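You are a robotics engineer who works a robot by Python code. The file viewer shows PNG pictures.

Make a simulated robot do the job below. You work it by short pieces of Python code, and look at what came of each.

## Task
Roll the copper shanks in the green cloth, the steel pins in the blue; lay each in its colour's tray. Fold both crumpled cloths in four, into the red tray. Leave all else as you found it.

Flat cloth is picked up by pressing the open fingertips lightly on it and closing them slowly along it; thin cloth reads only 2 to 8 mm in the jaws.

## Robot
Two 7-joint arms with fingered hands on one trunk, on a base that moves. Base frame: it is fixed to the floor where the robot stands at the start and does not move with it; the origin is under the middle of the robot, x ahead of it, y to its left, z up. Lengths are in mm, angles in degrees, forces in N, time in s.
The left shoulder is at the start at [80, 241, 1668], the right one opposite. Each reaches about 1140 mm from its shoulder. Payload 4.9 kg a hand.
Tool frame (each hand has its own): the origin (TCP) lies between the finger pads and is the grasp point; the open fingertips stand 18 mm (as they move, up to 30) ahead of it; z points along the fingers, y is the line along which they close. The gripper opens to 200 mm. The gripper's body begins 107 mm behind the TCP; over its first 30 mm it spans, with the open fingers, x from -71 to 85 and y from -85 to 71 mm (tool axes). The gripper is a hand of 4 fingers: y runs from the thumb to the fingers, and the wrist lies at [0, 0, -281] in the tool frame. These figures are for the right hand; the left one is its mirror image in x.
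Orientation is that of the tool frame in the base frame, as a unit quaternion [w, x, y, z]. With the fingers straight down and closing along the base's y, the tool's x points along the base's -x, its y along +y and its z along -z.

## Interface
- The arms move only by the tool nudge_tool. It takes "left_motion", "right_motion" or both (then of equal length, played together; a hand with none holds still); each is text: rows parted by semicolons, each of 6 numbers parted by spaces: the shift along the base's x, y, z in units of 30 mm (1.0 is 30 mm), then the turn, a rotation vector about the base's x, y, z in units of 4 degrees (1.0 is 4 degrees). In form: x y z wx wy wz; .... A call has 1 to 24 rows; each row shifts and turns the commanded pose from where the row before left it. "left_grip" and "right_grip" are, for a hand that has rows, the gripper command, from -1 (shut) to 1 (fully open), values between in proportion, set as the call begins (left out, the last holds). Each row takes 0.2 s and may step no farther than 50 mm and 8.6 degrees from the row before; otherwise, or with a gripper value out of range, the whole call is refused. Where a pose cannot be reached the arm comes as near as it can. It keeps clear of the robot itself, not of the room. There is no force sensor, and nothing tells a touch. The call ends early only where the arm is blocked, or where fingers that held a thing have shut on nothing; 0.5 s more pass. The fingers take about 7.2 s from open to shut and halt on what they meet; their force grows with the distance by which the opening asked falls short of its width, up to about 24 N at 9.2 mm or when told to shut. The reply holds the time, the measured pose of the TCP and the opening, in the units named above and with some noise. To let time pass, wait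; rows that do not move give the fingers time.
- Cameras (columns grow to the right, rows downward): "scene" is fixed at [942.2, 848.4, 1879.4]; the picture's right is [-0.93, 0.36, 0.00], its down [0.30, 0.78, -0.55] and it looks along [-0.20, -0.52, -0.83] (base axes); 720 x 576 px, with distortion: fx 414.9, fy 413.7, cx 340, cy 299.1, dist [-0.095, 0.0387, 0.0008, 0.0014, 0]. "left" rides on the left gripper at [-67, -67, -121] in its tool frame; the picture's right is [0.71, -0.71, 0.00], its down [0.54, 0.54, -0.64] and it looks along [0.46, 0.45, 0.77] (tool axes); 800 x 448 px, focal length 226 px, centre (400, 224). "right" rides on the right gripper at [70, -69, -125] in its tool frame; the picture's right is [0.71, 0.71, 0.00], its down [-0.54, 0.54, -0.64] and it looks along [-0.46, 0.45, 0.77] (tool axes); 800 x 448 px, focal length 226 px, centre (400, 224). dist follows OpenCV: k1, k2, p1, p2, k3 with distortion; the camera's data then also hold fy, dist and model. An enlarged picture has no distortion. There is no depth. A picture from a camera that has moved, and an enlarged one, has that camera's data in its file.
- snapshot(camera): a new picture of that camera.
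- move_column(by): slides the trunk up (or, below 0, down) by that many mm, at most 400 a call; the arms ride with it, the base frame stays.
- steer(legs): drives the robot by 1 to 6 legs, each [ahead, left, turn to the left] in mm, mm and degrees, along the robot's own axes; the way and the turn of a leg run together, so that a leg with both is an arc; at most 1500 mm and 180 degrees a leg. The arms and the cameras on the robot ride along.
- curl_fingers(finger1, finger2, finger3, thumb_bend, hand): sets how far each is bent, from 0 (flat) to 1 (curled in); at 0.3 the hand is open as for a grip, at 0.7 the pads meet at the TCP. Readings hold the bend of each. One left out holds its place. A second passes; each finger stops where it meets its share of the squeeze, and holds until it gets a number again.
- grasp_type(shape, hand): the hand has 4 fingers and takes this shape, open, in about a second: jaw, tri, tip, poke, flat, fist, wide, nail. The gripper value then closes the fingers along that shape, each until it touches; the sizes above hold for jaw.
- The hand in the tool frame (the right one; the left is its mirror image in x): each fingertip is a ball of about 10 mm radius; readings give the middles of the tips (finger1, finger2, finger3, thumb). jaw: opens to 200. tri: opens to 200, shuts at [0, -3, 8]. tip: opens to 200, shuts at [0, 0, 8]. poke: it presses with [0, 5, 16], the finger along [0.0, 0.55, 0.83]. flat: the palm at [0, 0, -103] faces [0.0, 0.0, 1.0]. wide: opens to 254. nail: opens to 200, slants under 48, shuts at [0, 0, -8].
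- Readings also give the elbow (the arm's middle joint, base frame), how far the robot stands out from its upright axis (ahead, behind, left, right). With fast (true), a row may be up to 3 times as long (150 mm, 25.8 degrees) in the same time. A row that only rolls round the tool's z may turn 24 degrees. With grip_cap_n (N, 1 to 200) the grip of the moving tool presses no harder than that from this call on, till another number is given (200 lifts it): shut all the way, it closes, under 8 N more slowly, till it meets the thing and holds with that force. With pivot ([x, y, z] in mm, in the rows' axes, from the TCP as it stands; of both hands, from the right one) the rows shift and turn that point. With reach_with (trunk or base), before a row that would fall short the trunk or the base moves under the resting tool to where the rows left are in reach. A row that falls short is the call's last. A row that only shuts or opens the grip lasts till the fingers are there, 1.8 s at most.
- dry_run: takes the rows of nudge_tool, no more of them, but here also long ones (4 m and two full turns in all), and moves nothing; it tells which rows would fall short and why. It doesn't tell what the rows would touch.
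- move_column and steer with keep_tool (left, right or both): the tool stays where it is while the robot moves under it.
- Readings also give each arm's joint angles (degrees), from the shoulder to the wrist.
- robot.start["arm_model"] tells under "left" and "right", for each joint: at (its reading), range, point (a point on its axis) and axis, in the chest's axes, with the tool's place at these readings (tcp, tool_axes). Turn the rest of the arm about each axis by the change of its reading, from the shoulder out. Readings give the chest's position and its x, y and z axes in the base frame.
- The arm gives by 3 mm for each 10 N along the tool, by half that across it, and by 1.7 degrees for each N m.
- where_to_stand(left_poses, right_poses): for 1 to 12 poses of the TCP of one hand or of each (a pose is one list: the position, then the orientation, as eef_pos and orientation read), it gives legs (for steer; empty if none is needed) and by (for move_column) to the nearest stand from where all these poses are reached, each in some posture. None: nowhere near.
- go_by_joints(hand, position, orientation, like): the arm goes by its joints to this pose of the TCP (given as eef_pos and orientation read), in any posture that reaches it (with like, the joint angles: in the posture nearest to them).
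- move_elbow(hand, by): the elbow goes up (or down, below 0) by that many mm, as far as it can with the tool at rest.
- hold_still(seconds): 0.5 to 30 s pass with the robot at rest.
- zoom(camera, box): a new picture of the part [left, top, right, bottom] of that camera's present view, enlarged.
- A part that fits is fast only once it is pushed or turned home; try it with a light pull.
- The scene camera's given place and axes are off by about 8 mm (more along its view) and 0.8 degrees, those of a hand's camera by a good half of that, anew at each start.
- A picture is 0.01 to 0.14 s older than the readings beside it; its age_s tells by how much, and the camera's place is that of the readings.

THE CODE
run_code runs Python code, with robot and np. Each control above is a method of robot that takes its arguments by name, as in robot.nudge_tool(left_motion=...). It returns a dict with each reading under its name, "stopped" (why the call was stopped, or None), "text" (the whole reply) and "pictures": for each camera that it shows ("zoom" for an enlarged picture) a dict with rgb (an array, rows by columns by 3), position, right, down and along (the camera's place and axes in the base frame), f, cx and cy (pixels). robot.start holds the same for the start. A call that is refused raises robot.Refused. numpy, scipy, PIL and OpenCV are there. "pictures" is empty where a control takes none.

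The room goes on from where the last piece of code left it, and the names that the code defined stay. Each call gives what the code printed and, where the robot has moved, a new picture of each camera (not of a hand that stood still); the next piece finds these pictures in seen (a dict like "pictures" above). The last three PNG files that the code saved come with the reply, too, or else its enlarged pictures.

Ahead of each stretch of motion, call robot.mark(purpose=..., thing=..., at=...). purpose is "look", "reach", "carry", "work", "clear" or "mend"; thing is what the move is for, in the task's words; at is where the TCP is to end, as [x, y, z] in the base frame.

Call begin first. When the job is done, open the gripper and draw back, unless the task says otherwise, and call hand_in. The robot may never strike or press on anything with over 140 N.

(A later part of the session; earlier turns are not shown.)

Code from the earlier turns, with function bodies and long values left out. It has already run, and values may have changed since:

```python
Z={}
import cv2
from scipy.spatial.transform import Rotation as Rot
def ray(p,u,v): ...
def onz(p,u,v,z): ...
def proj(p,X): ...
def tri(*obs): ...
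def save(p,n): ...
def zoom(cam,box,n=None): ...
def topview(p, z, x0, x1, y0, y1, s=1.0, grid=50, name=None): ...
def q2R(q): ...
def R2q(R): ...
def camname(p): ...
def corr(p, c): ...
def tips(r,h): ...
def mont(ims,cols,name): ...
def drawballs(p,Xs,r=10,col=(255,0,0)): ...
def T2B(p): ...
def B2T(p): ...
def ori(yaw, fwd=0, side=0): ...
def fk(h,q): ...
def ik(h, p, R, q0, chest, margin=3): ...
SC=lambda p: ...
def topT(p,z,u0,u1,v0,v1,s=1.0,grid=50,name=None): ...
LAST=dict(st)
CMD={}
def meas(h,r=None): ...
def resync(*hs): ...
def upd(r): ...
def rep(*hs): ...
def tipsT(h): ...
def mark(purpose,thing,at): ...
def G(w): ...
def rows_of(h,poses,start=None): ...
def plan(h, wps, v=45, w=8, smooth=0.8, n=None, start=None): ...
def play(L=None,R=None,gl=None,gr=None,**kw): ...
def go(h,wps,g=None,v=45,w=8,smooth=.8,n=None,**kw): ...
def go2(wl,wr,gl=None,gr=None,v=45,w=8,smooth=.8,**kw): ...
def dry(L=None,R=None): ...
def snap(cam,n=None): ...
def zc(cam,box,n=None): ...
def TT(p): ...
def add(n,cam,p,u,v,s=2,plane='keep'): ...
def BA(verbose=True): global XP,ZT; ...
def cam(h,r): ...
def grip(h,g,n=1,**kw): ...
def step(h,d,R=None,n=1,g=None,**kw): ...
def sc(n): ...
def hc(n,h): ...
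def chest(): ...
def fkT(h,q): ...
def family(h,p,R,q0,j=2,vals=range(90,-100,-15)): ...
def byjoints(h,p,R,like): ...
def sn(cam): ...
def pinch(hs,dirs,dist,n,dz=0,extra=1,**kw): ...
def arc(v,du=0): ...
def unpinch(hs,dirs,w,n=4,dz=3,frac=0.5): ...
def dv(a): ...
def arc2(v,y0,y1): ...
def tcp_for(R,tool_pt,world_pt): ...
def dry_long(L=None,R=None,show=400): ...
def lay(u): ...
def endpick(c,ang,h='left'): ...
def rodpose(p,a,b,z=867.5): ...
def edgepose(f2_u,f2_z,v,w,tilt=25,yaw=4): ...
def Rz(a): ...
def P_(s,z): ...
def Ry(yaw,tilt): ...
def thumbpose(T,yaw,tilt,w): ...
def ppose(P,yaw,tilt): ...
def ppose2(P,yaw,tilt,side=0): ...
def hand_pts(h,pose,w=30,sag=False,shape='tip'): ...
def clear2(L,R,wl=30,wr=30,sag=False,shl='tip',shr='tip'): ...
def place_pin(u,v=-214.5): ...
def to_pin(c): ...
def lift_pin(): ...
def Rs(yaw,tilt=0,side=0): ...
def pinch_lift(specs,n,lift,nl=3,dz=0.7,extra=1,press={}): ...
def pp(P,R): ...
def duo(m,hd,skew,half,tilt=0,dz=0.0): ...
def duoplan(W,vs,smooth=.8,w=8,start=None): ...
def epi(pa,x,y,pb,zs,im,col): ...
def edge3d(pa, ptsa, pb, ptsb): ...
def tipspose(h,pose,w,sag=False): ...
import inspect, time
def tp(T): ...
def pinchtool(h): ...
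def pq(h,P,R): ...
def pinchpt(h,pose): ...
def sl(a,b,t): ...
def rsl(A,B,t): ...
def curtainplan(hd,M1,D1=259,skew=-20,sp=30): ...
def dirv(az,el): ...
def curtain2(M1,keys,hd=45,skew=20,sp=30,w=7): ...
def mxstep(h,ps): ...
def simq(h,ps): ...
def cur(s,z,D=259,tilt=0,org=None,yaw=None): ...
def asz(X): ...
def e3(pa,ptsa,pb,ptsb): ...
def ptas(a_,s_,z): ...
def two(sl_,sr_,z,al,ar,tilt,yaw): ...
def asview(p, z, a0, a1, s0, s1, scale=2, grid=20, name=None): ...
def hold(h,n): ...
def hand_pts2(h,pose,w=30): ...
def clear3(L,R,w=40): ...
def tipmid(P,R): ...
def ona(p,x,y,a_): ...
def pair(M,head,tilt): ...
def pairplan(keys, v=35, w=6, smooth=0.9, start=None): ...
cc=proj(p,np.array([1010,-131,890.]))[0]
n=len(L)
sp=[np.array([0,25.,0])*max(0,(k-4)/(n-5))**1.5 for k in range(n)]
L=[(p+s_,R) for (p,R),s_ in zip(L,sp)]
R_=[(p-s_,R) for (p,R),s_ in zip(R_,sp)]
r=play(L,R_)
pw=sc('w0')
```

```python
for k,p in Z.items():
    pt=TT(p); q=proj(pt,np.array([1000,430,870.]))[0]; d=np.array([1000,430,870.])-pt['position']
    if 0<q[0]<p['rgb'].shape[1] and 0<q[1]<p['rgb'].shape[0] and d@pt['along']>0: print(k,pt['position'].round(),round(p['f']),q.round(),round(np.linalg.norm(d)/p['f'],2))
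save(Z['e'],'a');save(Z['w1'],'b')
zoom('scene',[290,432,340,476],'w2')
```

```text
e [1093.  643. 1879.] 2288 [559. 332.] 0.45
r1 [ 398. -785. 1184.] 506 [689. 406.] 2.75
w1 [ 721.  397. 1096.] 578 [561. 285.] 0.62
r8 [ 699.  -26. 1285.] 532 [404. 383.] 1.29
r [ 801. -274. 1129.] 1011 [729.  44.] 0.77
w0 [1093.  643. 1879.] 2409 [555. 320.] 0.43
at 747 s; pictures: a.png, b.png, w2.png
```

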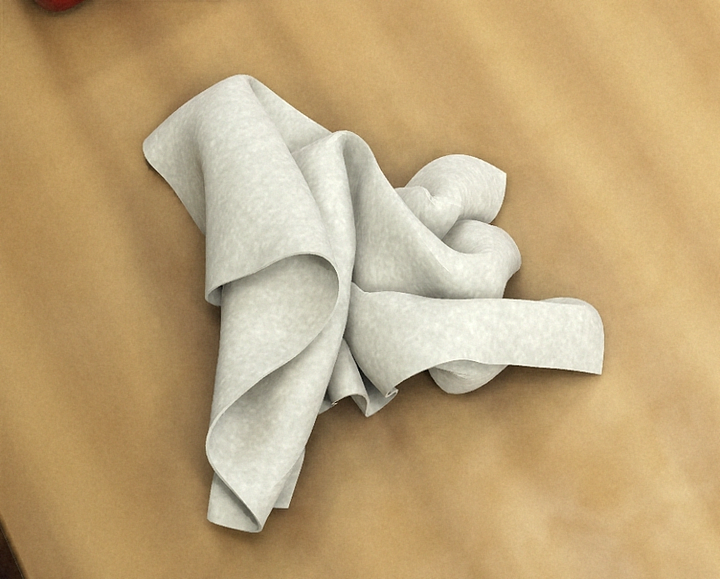

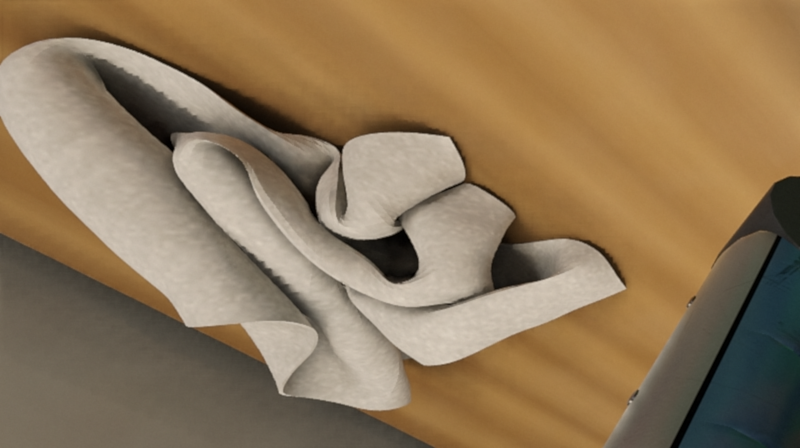

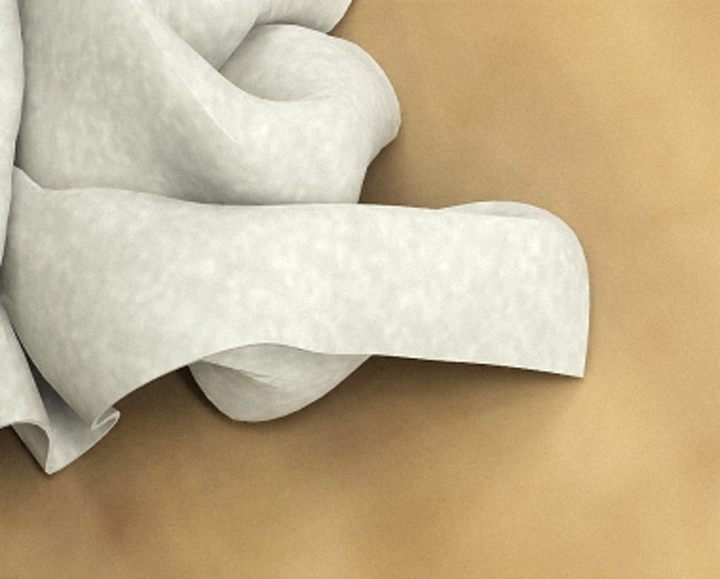

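```python
ps=sc('w2'); p1=hc('w1','left')
print('corner',tri((ps,584,377),(p1,626,289)))
np.set_printoptions(suppress=True)
print('edge A');print(e3(ps,[(540,371),(490,365),(440,360),(370,353),(310,350),(265,344),(200,360)],p1,[(626,289),(580,307),(540,321),(500,340),(465,358),(440,365),(420,363)]))
print('edge B');print(e3(ps,[(587,330),(590,280),(580,240),(555,215),(500,202),(445,208)],p1,[(626,289),(612,268),(597,250),(580,240),(550,239),(520,243),(497,243)]))
print('ridge');print(e3(ps,[(540,219),(490,215),(440,210),(360,204),(280,204)],p1,[(587,252),(565,268),(530,281),(490,292),(440,306),(400,306),(350,290)]))
```

```text
corner (array([994.4, 444.3, 861.8]), [0.7, 0.7])
edge A
[[1001.7  440.3  870.9    0.1]
 [1009.6  436.1  878.5    0. ]
 [1017.4  431.9  885.2    0. ]
 [1028.2  426.8  896.6    0.1]
 [1037.7  423.   907.6    0. ]
 [1044.2  419.4  914.1    0. ]
 [1055.1  415.5  913.1    0. ]]
edge B
[[ 989.9  436.9  862.2    0. ]
 [ 985.   430.2  864.2    0. ]
 [ 982.9  423.1  864.1    0. ]
 [ 984.4  416.5  863.2    0. ]
 [ 991.9  409.1  863.2    0. ]
 [1001.1  404.5  862.5    0. ]]
ridge
[[ 988.5  418.4  875.6    0. ]
 [ 996.8  414.9  884.3    0.1]
 [1004.7  410.8  890.6    0. ]
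 [1017.1  404.1  898.8    0. ]
 [1029.7  397.9  904.2    0.1]]
at 747 s; pictures: none, as the robot has not moved
```

```python
p=sn('scene')
print('machine',onz(p,662,335,0).round(),onz(p,650,175,0).round(),onz(p,690,120,300).round(),onz(p,712,295,300).round(),'table corner',onz(p,581,452,860).round())
def scoopR(az,tau,rho):
    d0=dirv(az,0);f=dirv(az-90,0);n=np.cos(np.radians(rho))*np.array([0,0,1.])+np.sin(np.radians(rho))*f
    y=np.cos(np.radians(tau))*d0+np.sin(np.radians(tau))*n; z=np.sin(np.radians(tau))*d0-np.cos(np.radians(tau))*n
    return np.c_[np.cross(y,z),y,z]
RS=scoopR(238,40,25); Th=np.array([1014,424,873.5])
ps_=(tcp_for(RS,(-0.2,-6.5,4),Th),RS); print(ps_[0],'wrist',ps_[0]-281*RS[:,2])
a_,b_=hand_pts2('left',ps_,20); k=np.argsort(a_[:,2]-b_)[:8]; print(np.c_[a_[k],b_[k]].round())
print('f2',ps_[0]+RS@[0,27.6,8.2],'f3',ps_[0]+RS@[146,0,-12],'cam',ps_[0]+RS@[-67,-67,-121])
for ch in [(160,430,1509,-30),(165,380,1509,-35),(165,330,1509,-40),(165,330,1409,-35),(165,280,1409,-40)]:
    best=None
    for q0 in ([20,70,-110,60,90,-60,-60],[0,90,-110,50,60,-80,-90],[30,60,-90,60,100,-80,-30]):
        q,e=ik('left',ps_[0],RS,np.array(q0,float),ch)
        if best is None or e<best[1]: best=(q,e)
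    sh=np.array(ch[:3])+Rz(ch[3])@[74,243,0]
    print(ch,best[0].round(),round(best[1],1),round(np.linalg.norm(ps_[0]-281*RS[:,2]-sh)))
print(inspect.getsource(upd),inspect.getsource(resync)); print(LAST['robot x, y, heading'])
```

```text
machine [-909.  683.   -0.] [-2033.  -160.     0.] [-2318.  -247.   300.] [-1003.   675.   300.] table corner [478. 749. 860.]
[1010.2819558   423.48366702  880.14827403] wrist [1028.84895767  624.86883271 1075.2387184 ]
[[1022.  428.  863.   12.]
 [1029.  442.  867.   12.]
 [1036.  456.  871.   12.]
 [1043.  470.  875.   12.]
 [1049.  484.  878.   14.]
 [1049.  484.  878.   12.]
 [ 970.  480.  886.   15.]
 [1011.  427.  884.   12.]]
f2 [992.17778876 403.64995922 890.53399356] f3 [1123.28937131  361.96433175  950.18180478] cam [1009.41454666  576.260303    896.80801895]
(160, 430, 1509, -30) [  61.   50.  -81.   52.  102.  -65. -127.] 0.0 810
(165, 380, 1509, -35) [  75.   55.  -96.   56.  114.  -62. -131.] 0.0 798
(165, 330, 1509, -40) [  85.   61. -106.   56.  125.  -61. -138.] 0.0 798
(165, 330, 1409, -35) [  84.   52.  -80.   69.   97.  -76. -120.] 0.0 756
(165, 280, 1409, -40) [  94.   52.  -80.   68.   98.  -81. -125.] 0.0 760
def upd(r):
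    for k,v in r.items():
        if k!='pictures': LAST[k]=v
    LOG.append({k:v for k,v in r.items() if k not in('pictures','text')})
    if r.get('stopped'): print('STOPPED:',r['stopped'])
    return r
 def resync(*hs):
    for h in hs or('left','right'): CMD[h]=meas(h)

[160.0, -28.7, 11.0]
at 747 s; pictures: none, as the robot has not moved
```

```python
zoom('left',[330,160,530,272],'z2'); pl=hc('z2','left'); pm,Rm=meas('left')
def ontoolx(p,x,y,xt,pose):
    o,d=ray(p,x,y); o=pose[1].T@(o-pose[0]); d=pose[1].T@d; return (o+d*(xt-o[0])/d[0]).round(1)
def ontooly(p,x,y,yt,pose):
    o,d=ray(p,x,y); o=pose[1].T@(o-pose[0]); d=pose[1].T@d; return (o+d*(yt-o[1])/d[1]).round(1)
pf_=sn('left')
for xt in(-9,-11,-13): print(xt,ontoolx(pf_,418,197,xt,(pm,Rm)),ontoolx(pf_,461,201,xt,(pm,Rm)))
```

```text
-9 [ -9.  -26.2 -13.8] [ -9.  -51.3 -44.5]
-11 [-11.  -27.7 -17.6] [-11.  -52.  -47.3]
-13 [-13.  -29.2 -21.4] [-13.  -52.7 -50.1]
at 747 s; pictures: z2.png
```

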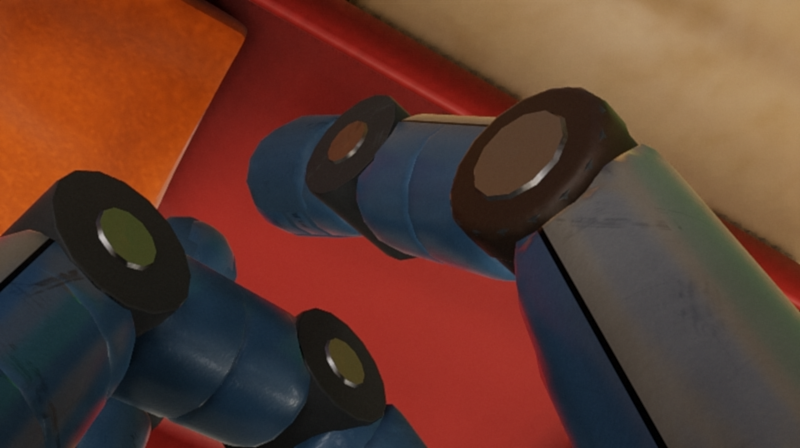

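```python
def handS(h,f2=(27.6,8.2),th=(-6.5,4.)):
    sx=1 if h=='right' else -1;S=[];N=[]
    def seg(a,b,r,nm,n=5):
        for t in np.linspace(0,1,n): S.append((*(np.array(a,float)*(1-t)+np.array(b,float)*t),r));N.append(nm)
    S.append((0,0,-128,69));N.append('palm');seg((0,0,-160),(0,0,-290),46,'wrist');seg((sx*68,-68,-123),(sx*30,-30,-180),19,'cam')
    for sg,(ty,tz),nm in((1,f2,'f2'),(-1,th,'th')):
        r_=abs(ty);k=(r_-6.5)/23.5
        tip=(0,ty,tz);dip=(0,sg*(26.5+k*18),-14.5+k*0);pip=(0,sg*(51.5+k*11),-45-k*1)
        seg(tip,dip,10,nm);seg(dip,pip,12,nm+'m');seg(pip,(0,sg*55,-105),14,nm+'p')
    seg((sx*55,0,-105),(sx*36,0,-45),14,'f1');seg((sx*36,0,-45),(-sx*2,0,-36),12,'f1');seg((-sx*2,0,-36),(-sx*26,0,-57),11,'f1')
    seg((-sx*55,0,-105),(-sx*106,0,-58),14,'f3');seg((-sx*106,0,-58),(-sx*146,0,-12),12,'f3')
    return np.array(S),np.array(N)
S_,N_=handS('left')
EA=np.array([[994.4,444.3,861.8],[1001.7,440.3,870.9],[1009.6,436.1,878.5],[1017.4,431.9,885.2],[1028.2,426.8,896.6],[1037.7,423,907.6],[1044.2,419.4,914.1],[1055.1,415.5,913.1]])
RG=np.array([[982.9,423.1,864.1],[986,420,871],[992,417,879],[1001,413,887],[1013,406,896],[1024,401,902],[1033,396,905],[1045,385,905]])
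rib=np.array([ (EA[i]*(1-t)+EA[i+1]*t)*(1-s_)+(RG[i]*(1-t)+RG[i+1]*t)*s_ for i in range(7) for t in np.linspace(0,1,4) for s_ in np.linspace(0,1,9)])
lump=np.array([(x,y,z) for x,y in[(1012,416),(1021,421.5),(1031,423.5),(1041,423.5),(1050,418),(1056,410),(1072,404),(1085,406),(1095,395),(1129,420),(1142,422)] for z in(866,874,882)])
nr=np.array([-0.5,0.47,0.72]);nr/=np.linalg.norm(nr)
def Rgen(psi,tau,phi):
    return Ry(psi,tau)@Rot.from_rotvec([0,0,np.radians(phi)]).as_matrix()
Th=np.array([1013,426.5,872.5]);res=[]
for psi in range(200,305,5):
  for tau in range(25,61,5):
    for phi in range(-20,125,5):
        R=Rgen(psi,tau,phi);p0_=tcp_for(R,(0,-6.5,4),Th);X=S_[:,:3]@R.T+p0_;r_=S_[:,3]
        tab=(X[:,2]-r_-860.5); big=~np.isin(N_,['th','thm'])
        if tab.min()<0.8 or tab[big].min()<6: continue
        dr=np.linalg.norm(X[:,None]-rib[None],axis=2).min(1)-r_; dl=np.linalg.norm(X[:,None]-lump[None],axis=2).min(1)-r_
        res.append((round(R[:,1]@nr,2),psi,tau,phi,round(dr[big].min(),1),round(dr[~big].min(),1),round(dl[1:][~big[1:]].min(),1),round(tab[big].min(),1)))
good=[r for r in res if r[4]>0 and r[5]>-2.5 and r[6]>-3.5]
good.sort(reverse=True)
for g in good[:25]: print([float(x) for x in g])
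print(len(res),len(good))
```

```text
[0.88, 220.0, 45.0, 40.0, 7.1, 0.5, -3.4, 8.3]
[0.86, 225.0, 45.0, 45.0, 7.1, 0.5, -3.2, 10.1]
[0.86, 220.0, 45.0, 35.0, 6.6, 0.5, -3.0, 6.6]
[0.85, 225.0, 45.0, 40.0, 6.5, 0.5, -2.8, 8.3]
[0.84, 230.0, 45.0, 55.0, 6.7, 0.5, -3.4, 12.9]
[0.84, 230.0, 45.0, 50.0, 6.4, 0.5, -3.0, 12.2]
[0.84, 210.0, 40.0, 25.0, 0.9, 0.5, -3.4, 9.3]
[0.83, 235.0, 50.0, 65.0, 6.3, 0.5, -3.4, 6.6]
[0.83, 230.0, 45.0, 45.0, 5.8, 0.5, -2.6, 10.1]
[0.83, 225.0, 45.0, 35.0, 5.4, 0.5, -2.4, 6.6]
[0.83, 225.0, 40.0, 45.0, 6.0, 0.5, -3.3, 14.3]
[0.83, 220.0, 40.0, 35.0, 5.7, 0.5, -3.1, 11.8]
[0.83, 215.0, 40.0, 30.0, 3.5, 0.5, -3.2, 10.5]
[0.81, 235.0, 45.0, 60.0, 5.6, 0.5, -3.2, 11.1]
[0.81, 235.0, 45.0, 55.0, 5.5, 0.5, -2.8, 12.9]
[0.81, 235.0, 45.0, 50.0, 5.0, 0.5, -2.4, 12.2]
[0.81, 230.0, 45.0, 40.0, 5.0, 0.5, -2.2, 8.3]
[0.81, 230.0, 40.0, 50.0, 5.3, 0.5, -3.1, 12.9]
[0.81, 225.0, 40.0, 40.0, 5.2, 0.5, -2.9, 13.4]
[0.8, 240.0, 50.0, 65.0, 5.3, 0.5, -2.8, 6.6]
[0.8, 235.0, 45.0, 45.0, 4.4, 0.5, -2.1, 10.1]
[0.8, 230.0, 40.0, 45.0, 4.6, 0.5, -2.7, 14.3]
[0.8, 220.0, 40.0, 30.0, 4.6, 0.5, -2.7, 10.5]
[0.8, 215.0, 40.0, 25.0, 2.6, 0.5, -2.8, 9.3]
[0.8, 215.0, 35.0, 30.0, 3.9, 0.5, -3.3, 15.5]
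1428 662
at 747 s; pictures: none, as the robot has not moved
```

```python
for psi in(240,245,250,255,260,270):
    print([[float(x) for x in g] for g in good if g[1]==psi][:3])
for psi,tau,phi in[(245,45,65),(250,45,70),(255,45,75)]:
    R=Rgen(psi,tau,phi);p0_=tcp_for(R,(0,-6.5,4),Th)
    for ch in [(165,400,1509,-35),(170,360,1509,-40),(170,330,1509,-45)]:
        best=None
        for q0 in ([70,55,-96,56,114,-62,-131],[70,55,-96,56,114,-62,-160],[60,70,-110,50,100,-80,-100]):
            q,e=ik('left',p0_,R,np.array(q0,float),ch)
            if best is None or e<best[1]: best=(q,e)
        sh=np.array(ch[:3])+Rz(ch[3])@[74,243,0]
        print(psi,ch,best[0].round(),round(best[1],1),round(np.linalg.norm(p0_-281*R[:,2]-sh)))
```

```text
[[0.8, 240.0, 50.0, 65.0, 5.3, 0.5, -2.8, 6.6], [0.78, 240.0, 45.0, 65.0, 4.5, 0.5, -2.9, 9.2], [0.78, 240.0, 45.0, 60.0, 4.5, 0.5, -2.6, 11.1]]
[[0.77, 245.0, 50.0, 65.0, 4.1, 0.5, -2.3, 6.6], [0.75, 245.0, 45.0, 65.0, 3.2, 0.5, -2.4, 9.2], [0.75, 245.0, 45.0, 60.0, 3.0, 0.5, -2.0, 11.1]]
[[0.74, 250.0, 50.0, 65.0, 2.7, 0.5, -1.7, 6.6], [0.71, 250.0, 45.0, 70.0, 1.9, 0.3, -2.1, 7.3], [0.71, 250.0, 45.0, 65.0, 1.9, 0.4, -1.8, 9.2]]
[[0.7, 255.0, 50.0, 65.0, 1.3, 0.4, -1.1, 6.6], [0.67, 255.0, 45.0, 70.0, 0.4, -0.0, -1.6, 7.3], [0.67, 255.0, 45.0, 65.0, 0.6, 0.1, -1.2, 9.2]]
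[[0.65, 260.0, 50.0, 65.0, 0.5, 0.1, -0.6, 6.6], [0.62, 260.0, 45.0, 60.0, 0.2, -0.2, -0.4, 11.1], [0.61, 260.0, 45.0, 55.0, 0.6, -0.2, -0.4, 12.9]]
[[0.52, 270.0, 45.0, 60.0, 0.5, -1.0, -0.4, 11.1], [0.51, 270.0, 45.0, 55.0, 1.0, -1.0, -0.4, 12.9], [0.5, 270.0, 45.0, 50.0, 1.6, -1.0, -0.4, 12.2]]
245 (165, 400, 1509, -35) [  63.   49.  -70.   47.   90.  -83. -169.] 22.6 848
245 (170, 360, 1509, -40) [  76.   49.  -74.   52.   90.  -85. -169.] 26.8 838
245 (170, 330, 1509, -45) [  87.   49.  -77.   55.   90.  -86. -169.] 34.5 837
250 (165, 400, 1509, -35) [  67.   48.  -72.   51.   90.  -80. -169.] 20.8 835
250 (170, 360, 1509, -40) [  80.   48.  -76.   56.   90.  -82. -169.] 26.2 826
250 (170, 330, 1509, -45) [  91.   48.  -79.   59.   90.  -83. -169.] 34.7 825
255 (165, 400, 1509, -35) [  70.   47.  -74.   55.   90.  -77. -169.] 19.4 821
255 (170, 360, 1509, -40) [  83.   47.  -78.   60.   90.  -78. -169.] 25.8 812
255 (170, 330, 1509, -45) [  94.   48.  -81.   63.   90.  -80. -169.] 34.9 812
at 747 s; pictures: none, as the robot has not moved
```

```python
out=[]
for g in good:
    yn,psi,tau,phi=g[:4]
    if not(235<=psi<=255 and tau in(40,45) and 30<=phi<=60 and yn>0.66): continue
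    R=Rgen(psi,tau,phi);p0_=tcp_for(R,(0,-6.5,4),Th)
    for ch in [(170,440,1509,-32),(170,500,1509,-35),(170,400,1409,-25),(170,450,1409,-20)]:
        q,e=ik('left',p0_,R,np.array([60,60,-96,56,100,-70,-140.]),ch,margin=8)
        sh=np.array(ch[:3])+Rz(ch[3])@[74,243,0]; D=np.linalg.norm(p0_-281*R[:,2]-sh)
        if e<0.5 and D<842: out.append((float(yn),psi,tau,phi,float(g[4]),float(g[7]),ch,q.round().astype(int).tolist(),round(D)))
out.sort(reverse=True)
for o in out[:14]: print(o)
print()
for o in [o for o in out if o[6][2]==1509][:8]: print(o)
```

```text
(0.78, 240, 45, 55, 4.1, 12.9, (170, 400, 1409, -25), [46, 62, -80, 40, 109, -86, -163], 837)
(0.78, 235, 40, 55, 4.6, 11.4, (170, 400, 1409, -25), [45, 62, -78, 41, 101, -88, -164], 834)
(0.77, 240, 45, 50, 3.6, 12.2, (170, 400, 1409, -25), [47, 63, -83, 40, 111, -85, -159], 837)
(0.77, 235, 40, 50, 3.9, 12.9, (170, 400, 1409, -25), [45, 64, -84, 41, 107, -86, -160], 834)
(0.76, 240, 45, 45, 3.2, 10.1, (170, 400, 1409, -25), [47, 63, -85, 40, 113, -85, -154], 837)
(0.76, 235, 40, 45, 3.2, 14.3, (170, 400, 1409, -25), [45, 65, -87, 41, 110, -85, -155], 834)
(0.75, 245, 45, 60, 3.0, 11.1, (170, 450, 1409, -20), [36, 61, -77, 38, 108, -81, -162], 839)
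(0.75, 245, 45, 60, 3.0, 11.1, (170, 400, 1409, -25), [50, 58, -76, 46, 103, -85, -162], 823)
(0.75, 240, 40, 60, 3.5, 9.7, (170, 450, 1409, -20), [34, 63, -78, 38, 104, -83, -164], 840)
(0.75, 240, 40, 60, 3.5, 9.7, (170, 400, 1409, -25), [49, 61, -80, 47, 102, -85, -163], 822)
(0.75, 240, 40, 55, 3.0, 11.4, (170, 500, 1509, -35), [50, 56, -83, 37, 105, -76, -163], 842)
(0.75, 240, 40, 55, 3.0, 11.4, (170, 450, 1409, -20), [35, 65, -84, 38, 110, -81, -159], 840)
(0.75, 240, 40, 55, 3.0, 11.4, (170, 400, 1409, -25), [49, 63, -84, 47, 105, -83, -158], 822)
(0.74, 245, 45, 55, 2.8, 12.9, (170, 450, 1409, -20), [37, 63, -83, 38, 113, -80, -158], 839)

(0.75, 240, 40, 55, 3.0, 11.4, (170, 500, 1509, -35), [50, 56, -83, 37, 105, -76, -163], 842)
(0.74, 240, 40, 50, 2.6, 12.9, (170, 500, 1509, -35), [50, 57, -86, 37, 108, -75, -158], 842)
(0.72, 245, 40, 60, 2.1, 9.7, (170, 500, 1509, -35), [54, 55, -84, 44, 103, -73, -161], 829)
(0.72, 240, 40, 45, 2.2, 14.3, (170, 500, 1509, -35), [50, 58, -87, 37, 109, -75, -153], 842)
(0.71, 250, 45, 60, 1.7, 11.1, (170, 500, 1509, -35), [56, 53, -83, 44, 106, -71, -161], 829)
(0.71, 245, 40, 55, 1.8, 11.4, (170, 500, 1509, -35), [54, 57, -88, 44, 107, -71, -157], 829)
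(0.71, 245, 40, 55, 1.8, 11.4, (170, 440, 1509, -32), [54, 57, -87, 41, 107, -74, -161], 834)
(0.7, 250, 45, 55, 1.6, 12.9, (170, 500, 1509, -35), [56, 54, -86, 44, 110, -70, -157], 829)
at 747 s; pictures: none, as the robot has not moved
```

```python
def leg_to(u,v,hdg):
    c_=chest(); t=hdg-c_[3]; d=np.array([u-c_[0],v-c_[1],0.]); h=np.radians(t/2); k=np.sinc(h/np.pi)
    x=Rz(-(c_[3]+t/2))@d/k; return [round(float(x[0])),round(float(x[1])),round(float(t),1)]
lg=leg_to(166,470,-34); print(lg)
mark('reach','white cloth corner',[1013,426,875])
r=upd(robot.steer(legs=[lg])); resync(); print(chest()); rep()
```

```text
[-151, 519, -33.7]
(np.float64(163.5867517249598), np.float64(459.8581353635884), np.float64(1509.7), np.float64(-34.124910844588))
left p [ 794.1   61.4 1014.1] err [0. 0. 0.] rot err [0. 0. 0.] w 52.1 fingers q [18, 88, -116, 75, 100, -60, 37]
   tips [[26.2, -0.2, -57.1], [0.1, 27.6, 8.2], [146.3, -0.1, -12.1], [-0.2, -6.5, 4.0]] bend [1.0, 0.63, 0.0, 0.7]
right p [ 692.4  -84.7 1012.6] err [0. 0. 0.] rot err [0. 0. 0.] w 52.5 fingers q [36, 75, -100, 81, 82, -74, 32]
   tips [[-26.2, 0.0, -57.3], [0.6, 28.0, 8.0], [-144.3, 0.5, -11.5], [-0.8, -5.9, 4.0]] bend [1.0, 0.63, 0.0, 0.71]
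at 751 s; pictures: scene, right, left
```

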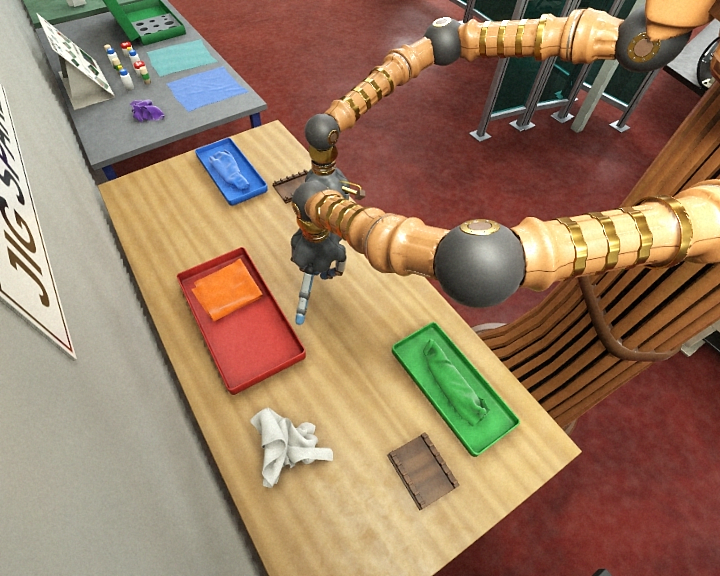

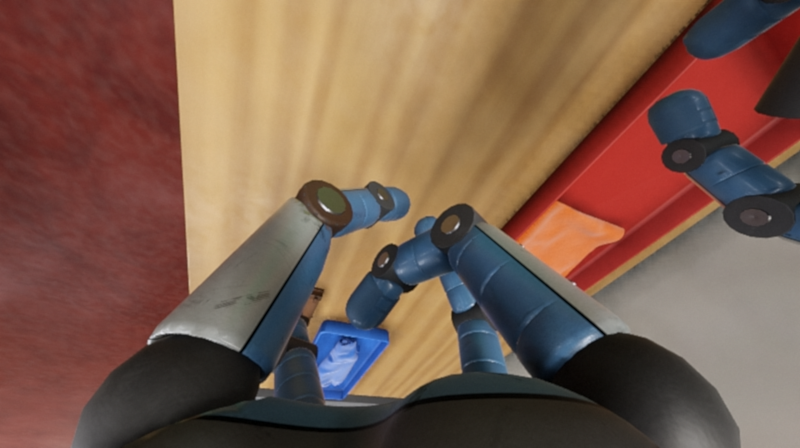

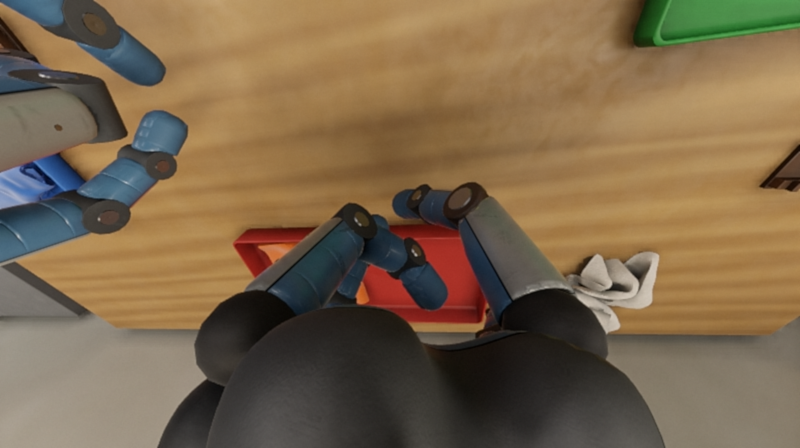

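```python
RW=Rgen(245,42,52); Th=np.array([1013,426.5,872.8]); pfin=tcp_for(RW,(-0.2,-6.5,4),Th)
outd=dirv(62,0)
so=pfin+outd*34+[0,0,8]
R0_=CMD['left'][1]
L=plan('left',[((900,330,1010),rsl(R0_,RW,0.5),45),(so+outd*20+[-25,0,55],rsl(R0_,RW,0.95),35),(so,RW,16)],w=8,smooth=0.9)
print(len(L),mxstep('left',L))
r=robot.dry_run(left_motion=rows_of('left',L+[(pfin,RW),(pfin-outd*8,RW)])); print(r['text'][:400])
S_,N_=handS('left',f2=(32,8.2))
heap=np.array([(x,y,z) for x in range(990,1165,8) for y in range(250,430,8) for z in(880,915) if (z==880 and x>1000 and y<420) or (z==915 and x>1035 and y<405)])
for p_,R in L[-8:]+[(pfin,RW)]:
    X=S_[:,:3]@R.T+p_; tb=X[:,2]-S_[:,3]-860.5; hh=np.linalg.norm(X[:,None]-heap[None],axis=2).min(1)-S_[:,3]; rb=np.linalg.norm(X[:,None]-rib[None],axis=2).min(1)-S_[:,3]
    print(p_.round(),'table',tb.min().round(),N_[tb.argmin()],'heap',hh.min().round(),N_[hh.argmin()],'rib',rb.min().round(),N_[rb.argmin()])
print('cam',pfin+RW@[-67,-67,-121], 'max u',(X[:,0]+S_[:,3]).max())
```

```text
20 (np.float64(38.1), np.float64(7.9))
every row is in reach
left fingertips at the last pose, as now bent (base frame): [[920.0, 632.0, 934.0], [875.0, 601.0, 883.0], [969.0, 518.0, 965.0], [904.0, 612.0, 873.0]]
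[972. 426. 965.] table 88.0 th heap 68.0 thm rib 63.0 thm
[987. 447. 955.] table 78.0 th heap 63.0 th rib 55.0 th
[1001.  463.  944.] table 67.0 th heap 62.0 th rib 49.0 th
[1010.  470.  931.] table 55.0 th heap 58.0 th rib 42.0 th
[1015.  468.  917.] table 41.0 th heap 48.0 th rib 32.0 th
[1020.  464.  903.] table 27.0 th heap 37.0 th rib 23.0 th
[1023.  460.  893.] table 16.0 th heap 31.0 th rib 18.0 th
[1024.  458.  887.] table 10.0 th heap 28.0 f2 rib 16.0 f2
[1008.  428.  879.] table 2.0 th heap 1.0 th rib 0.0 th
cam [1082.51366402  560.07754758  905.54720287] max u 1136.3024181057954
at 751 s; pictures: scene
```

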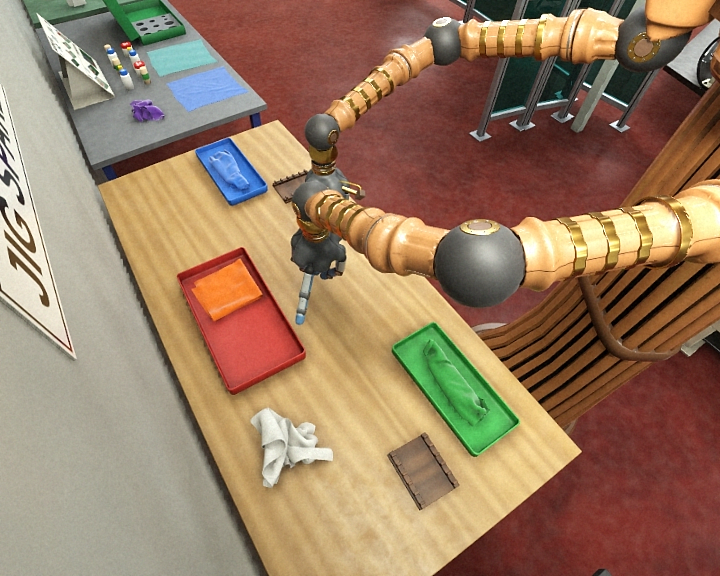

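```python
mark('reach','white cloth corner',pfin)
r=play(L,None)
rep('left'); print(tipsT('left'))
zoom('left',[300,90,520,250],'z2')
zoom('scene',[290,425,355,485],'z1')
```

```text
left p [1023.6  457.4  886.3] err [-0.6 -0.8 -0.3] rot err [-0.1  0.1  0. ] w 52.1 fingers q [54, 61, -96, 34, 121, -74, -165]
   tips [[26.2, -0.2, -57.1], [0.1, 27.6, 8.2], [146.3, -0.1, -12.1], [-0.2, -6.5, 4.0]] bend [1.0, 0.63, 0.0, 0.7]
[[1048.17198914  471.39326566  942.40900443]
 [ 996.28827699  450.10284223  891.68486537]
 [1072.7396056   349.140509    972.4042659 ]
 [1028.30811147  455.67097632  880.53739558]]
at 756 s; pictures: scene, left, z2.png, z1.png
```

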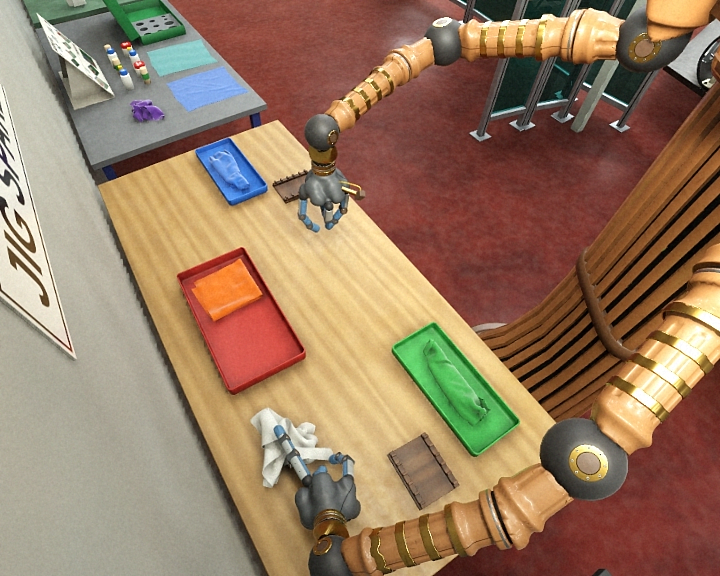

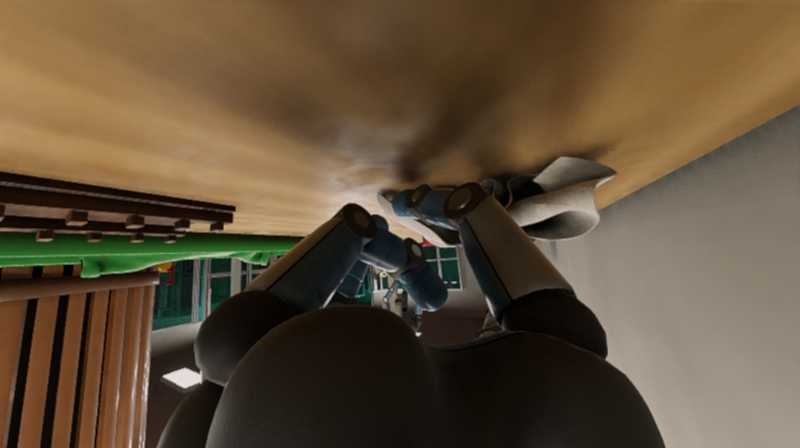

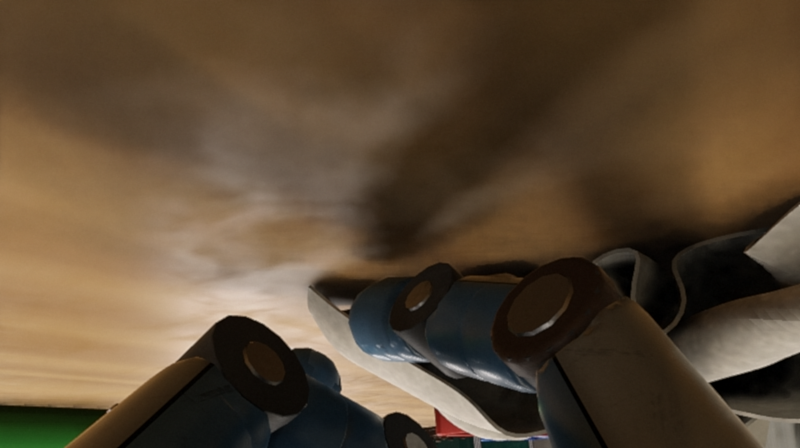

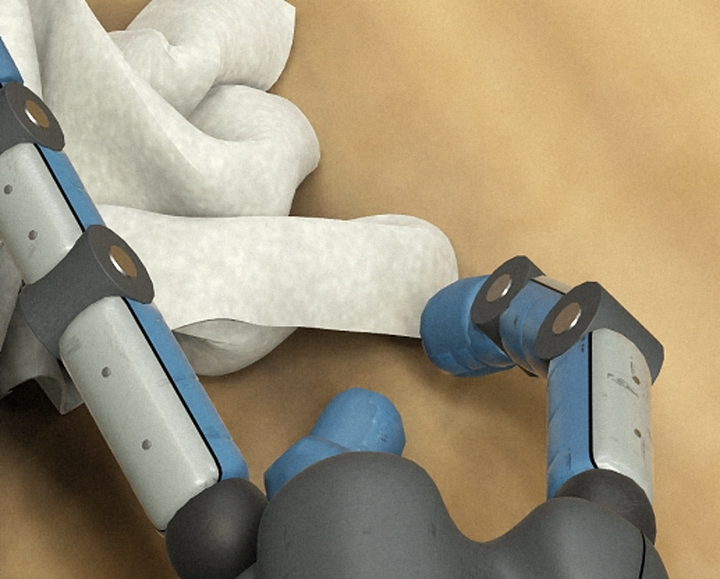

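```python
zoom('left',[370,175,470,250],'z2'); pl=hc('z2','left'); ps=sc('z1'); T=tipsT('left')
out=[]
for p_ in(pl,ps):
    im=drawballs(p_,[T[1],T[3]]); q_=dict(p_);q_['rgb']=im; im=drawballs(q_,[Th],col=(0,255,0))
    for x in proj(p_,EA): cv2.circle(im,(int(x[0]),int(x[1])),3,(255,255,0),-1)
    for x in proj(p_,RG): cv2.circle(im,(int(x[0]),int(x[1])),2,(0,255,255),-1)
    out.append(im)
save(out[0],'a');save(out[1],'b')
```

```text
at 756 s; pictures: z2.png, a.png, b.png
```

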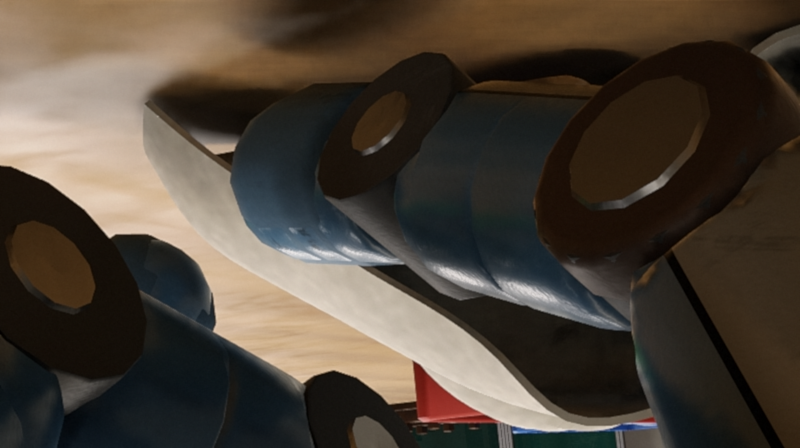

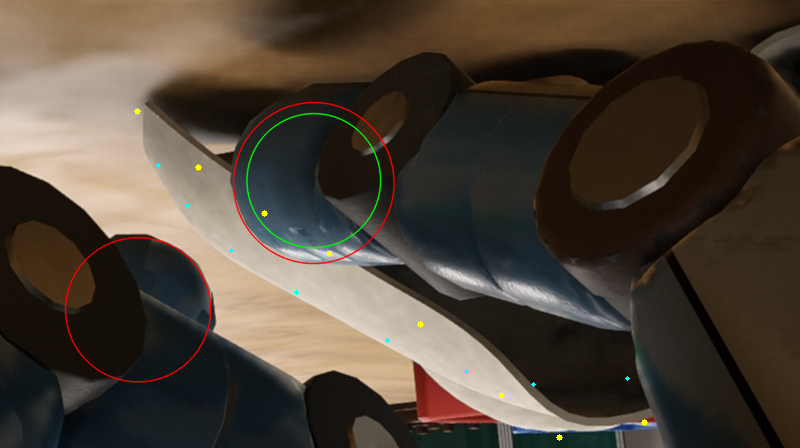

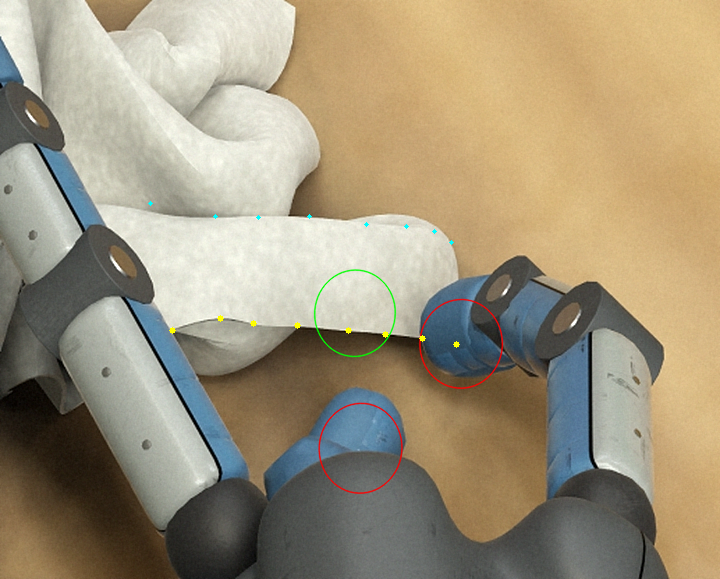

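```python
EA2=e3(pl,[(148,102),(190,136),(232,171),(300,222),(365,270),(440,317),(490,350),(560,414)],ps,[(470,346),(457,344),(422,338),(386,334),(348,330),(297,326),(253,324),(220,319),(172,330)])
print(EA2.round(1))
RG2=e3(pl,[(145,148),(180,210),(230,255),(300,297),(400,352)],ps,[(456,280),(452,245),(435,228),(405,224),(366,222),(309,216),(258,216),(215,216)])
print(RG2.round(1))
```

```text
[[ 995.3  442.7  860.2    0. ]
 [1000.3  440.   865.8    0.1]
 [1005.5  437.3  871.7    0. ]
 [1013.7  433.3  880.1    0.1]
 [1021.6  429.5  888.     0. ]
 [1030.4  425.1  895.7    0.1]
 [1036.4  422.5  901.1    0.1]
 [1044.2  418.7  910.8    0.1]]
[[ 986.4  431.3  863.3    0.1]
 [ 985.   420.8  871.6    0. ]
 [ 991.5  416.9  879.7    0. ]
 [1001.2  412.5  887.7    0.1]
 [1014.6  405.4  898.     0.1]]
at 756 s; pictures: none, as the robot has not moved
```

```python
r=upd(robot.curl_fingers(finger2=0.605,hand='left'))
err=meas('left')[0]-CMD['left'][0]; print(err, LAST['left_fingertips'])
tt=np.array(LAST['left_fingertips'][3])
L=[(tcp_for(RW,tt,np.array(x))-err,RW) for x in[(1027,450,877),(1024.5,443,873.8),(1022,437,872.6),(1019.5,432,872.4),(1016.5,428,872.5),(1014,426.2,873),(1012.5,425.8,874)]]
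r=play(L,None)
rep('left'); print(tipsT('left'))
zoom('left',[360,175,470,255],'z2')
zoom('scene',[300,430,350,475],'z1')
```

```text
[-0.27012291 -0.51361852 -0.25576231] [[26.2, -0.2, -57.1], [-0.4, 34.0, 8.0], [146.3, -0.1, -12.1], [-0.2, -6.5, 4.0]]
left p [1006.9  427.7  879.9] err [-1.1 -0.4 -0.1] rot err [-0.1  0.1  0. ] w 52.1 fingers q [55, 60, -96, 41, 119, -71, -160]
   tips [[26.2, -0.2, -57.1], [-0.4, 34.0, 8.0], [146.3, -0.1, -12.1], [-0.2, -6.5, 4.0]] bend [1.0, 0.6, 0.0, 0.7]
[[1031.47533787  441.63369852  936.00900443]
 [ 973.68923218  420.33799423  887.81700334]
 [1056.04295433  319.38094187  966.0042659 ]
 [1011.6114602   425.91140918  874.13739558]]
at 759 s; pictures: scene, left, z2.png, z1.png
```

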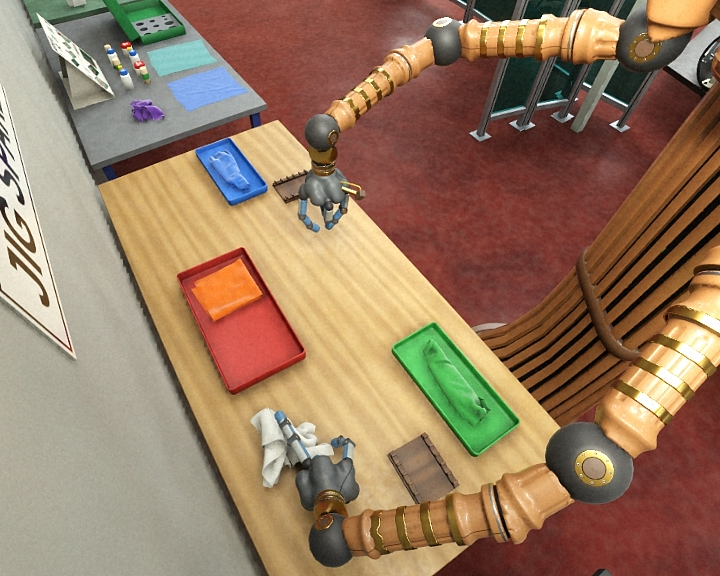

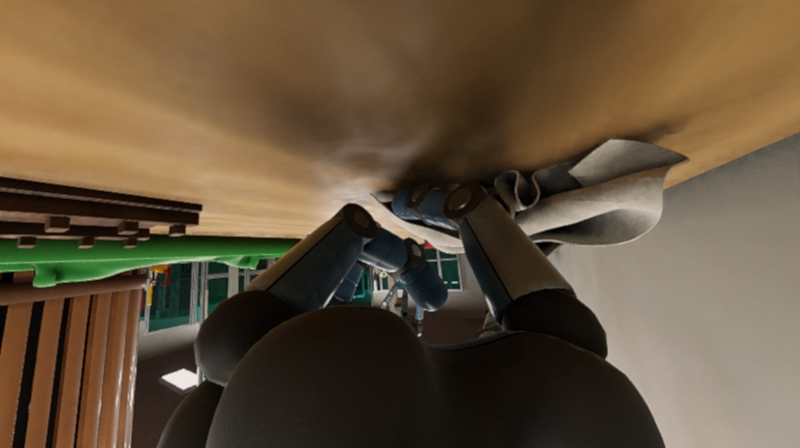

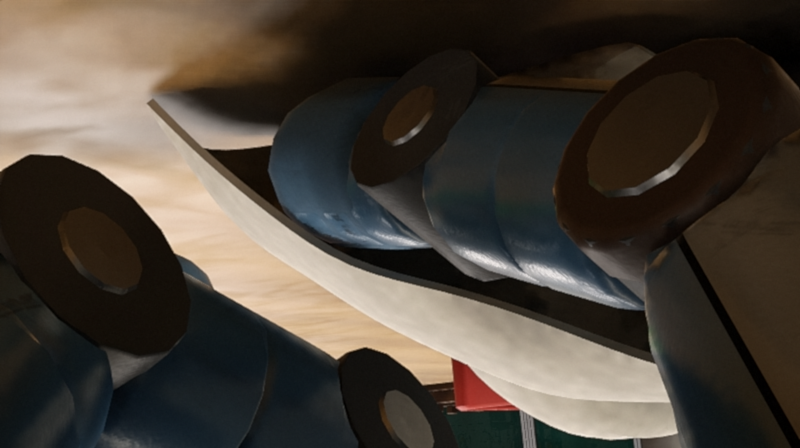

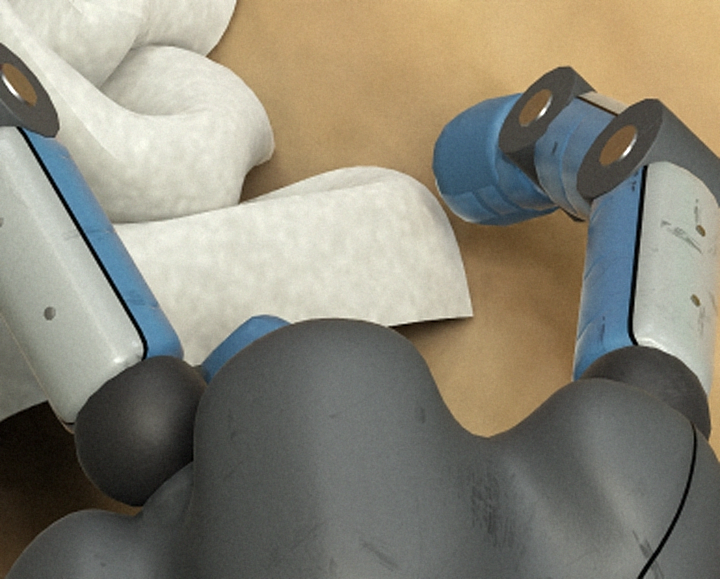

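```python
pl=hc('z2','left'); ps=sc('z1'); T=tipsT('left')
EA3=e3(pl,[(150,102),(205,155),(260,203),(320,246),(380,270),(450,290),(520,313),(600,342)],ps,[(480,316),(471,317),(430,321),(388,327),(330,335),(270,345),(200,358),(140,370)])
print(EA3.round(1))
RG3=e3(pl,[(200,180),(240,228),(300,275),(370,317),(450,357)],ps,[(462,255),(440,205),(415,182),(380,180),(320,188),(245,202),(180,216),(120,225)])
print(RG3.round(1))
y_=RW[:,1]
im=drawballs(ps,[T[3],T[3]+y_*16,T[1]]); save(im,'a')
im=drawballs(pl,[T[3],T[3]+y_*16,T[1]]); save(im,'b')
print(T[3],T[3]+y_*8,y_)
```

```text
[[ 985.1  432.8  860.2    0. ]
 [ 992.6  431.3  869.1    0. ]
 [1000.   429.9  876.9    0. ]
 [1007.6  428.2  883.8    0.1]
 [1015.   426.   887.9    0.1]
 [1023.4  423.4  891.5    0.1]
 [1031.6  421.1  895.4    0.1]
 [1040.8  418.7  900.1    0. ]]
[[ 979.7  414.2  867.7    0. ]
 [ 983.1  409.1  875.2    0. ]
 [ 991.6  406.5  883.6    0.1]
 [1001.7  404.1  891.2    0. ]
 [1013.   401.6  898.5    0. ]]
[1011.6114602   425.91140918  874.13739558] [1004.35114841  425.25835866  877.43305907] [-0.90753897 -0.08163132  0.41195794]
at 759 s; pictures: a.png, b.png
```

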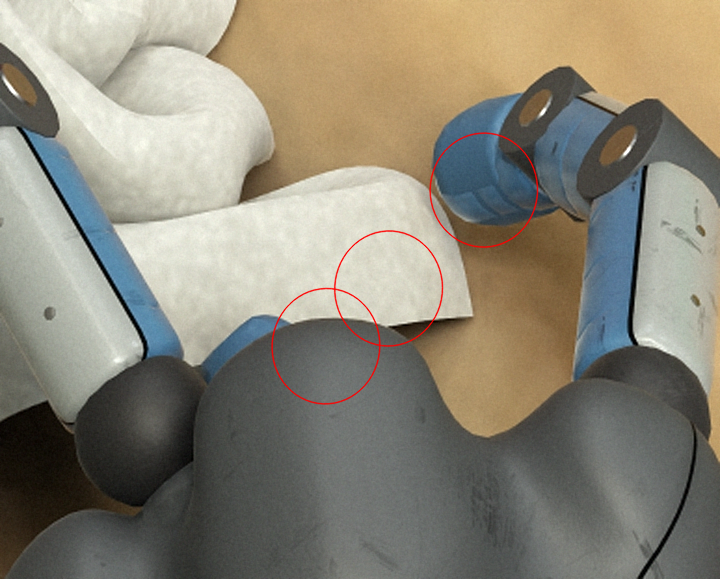

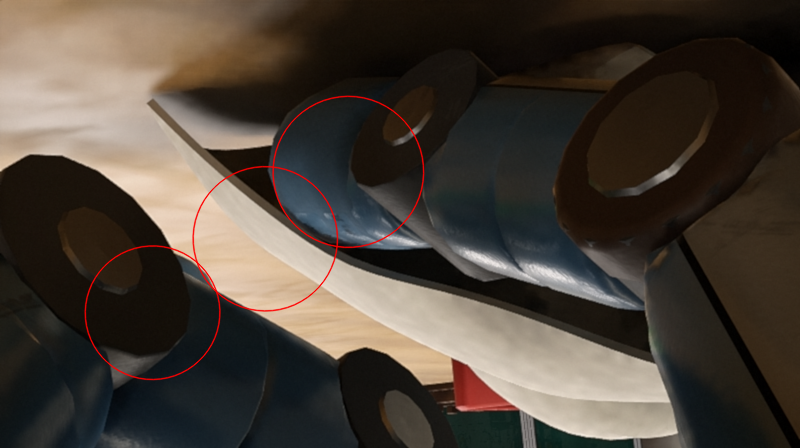

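```python
p0_=CMD['left'][0]
play([(p0_+[0.3,-2,-1],RW),(p0_+[0,-4,-1.2],RW)],None)
r=upd(robot.curl_fingers(finger2=0.72,hand='left')); print(LAST['left_fingertips'])
r=upd(robot.hold_still(seconds=2.2)); rep('left')
zoom('left',[360,175,470,255],'z2')
zoom('scene',[300,430,350,475],'z1')
```

```text
[[26.2, -0.2, -57.1], [-0.3, 28.3, 7.5], [146.3, -0.1, -12.1], [-0.2, -6.5, 4.0]]
left p [1006.8  423.4  878.6] err [-1.3 -0.7 -0.2] rot err [-0.2  0.1  0.1] w 52.1 fingers q [55, 60, -96, 40, 119, -71, -160]
   tips [[26.2, -0.2, -57.1], [0.5, 17.1, 8.5], [146.3, -0.1, -12.1], [-0.2, -6.5, 4.0]] bend [1.0, 0.67, 0.0, 0.7]
at 763 s; pictures: scene, left, z2.png, z1.png
```

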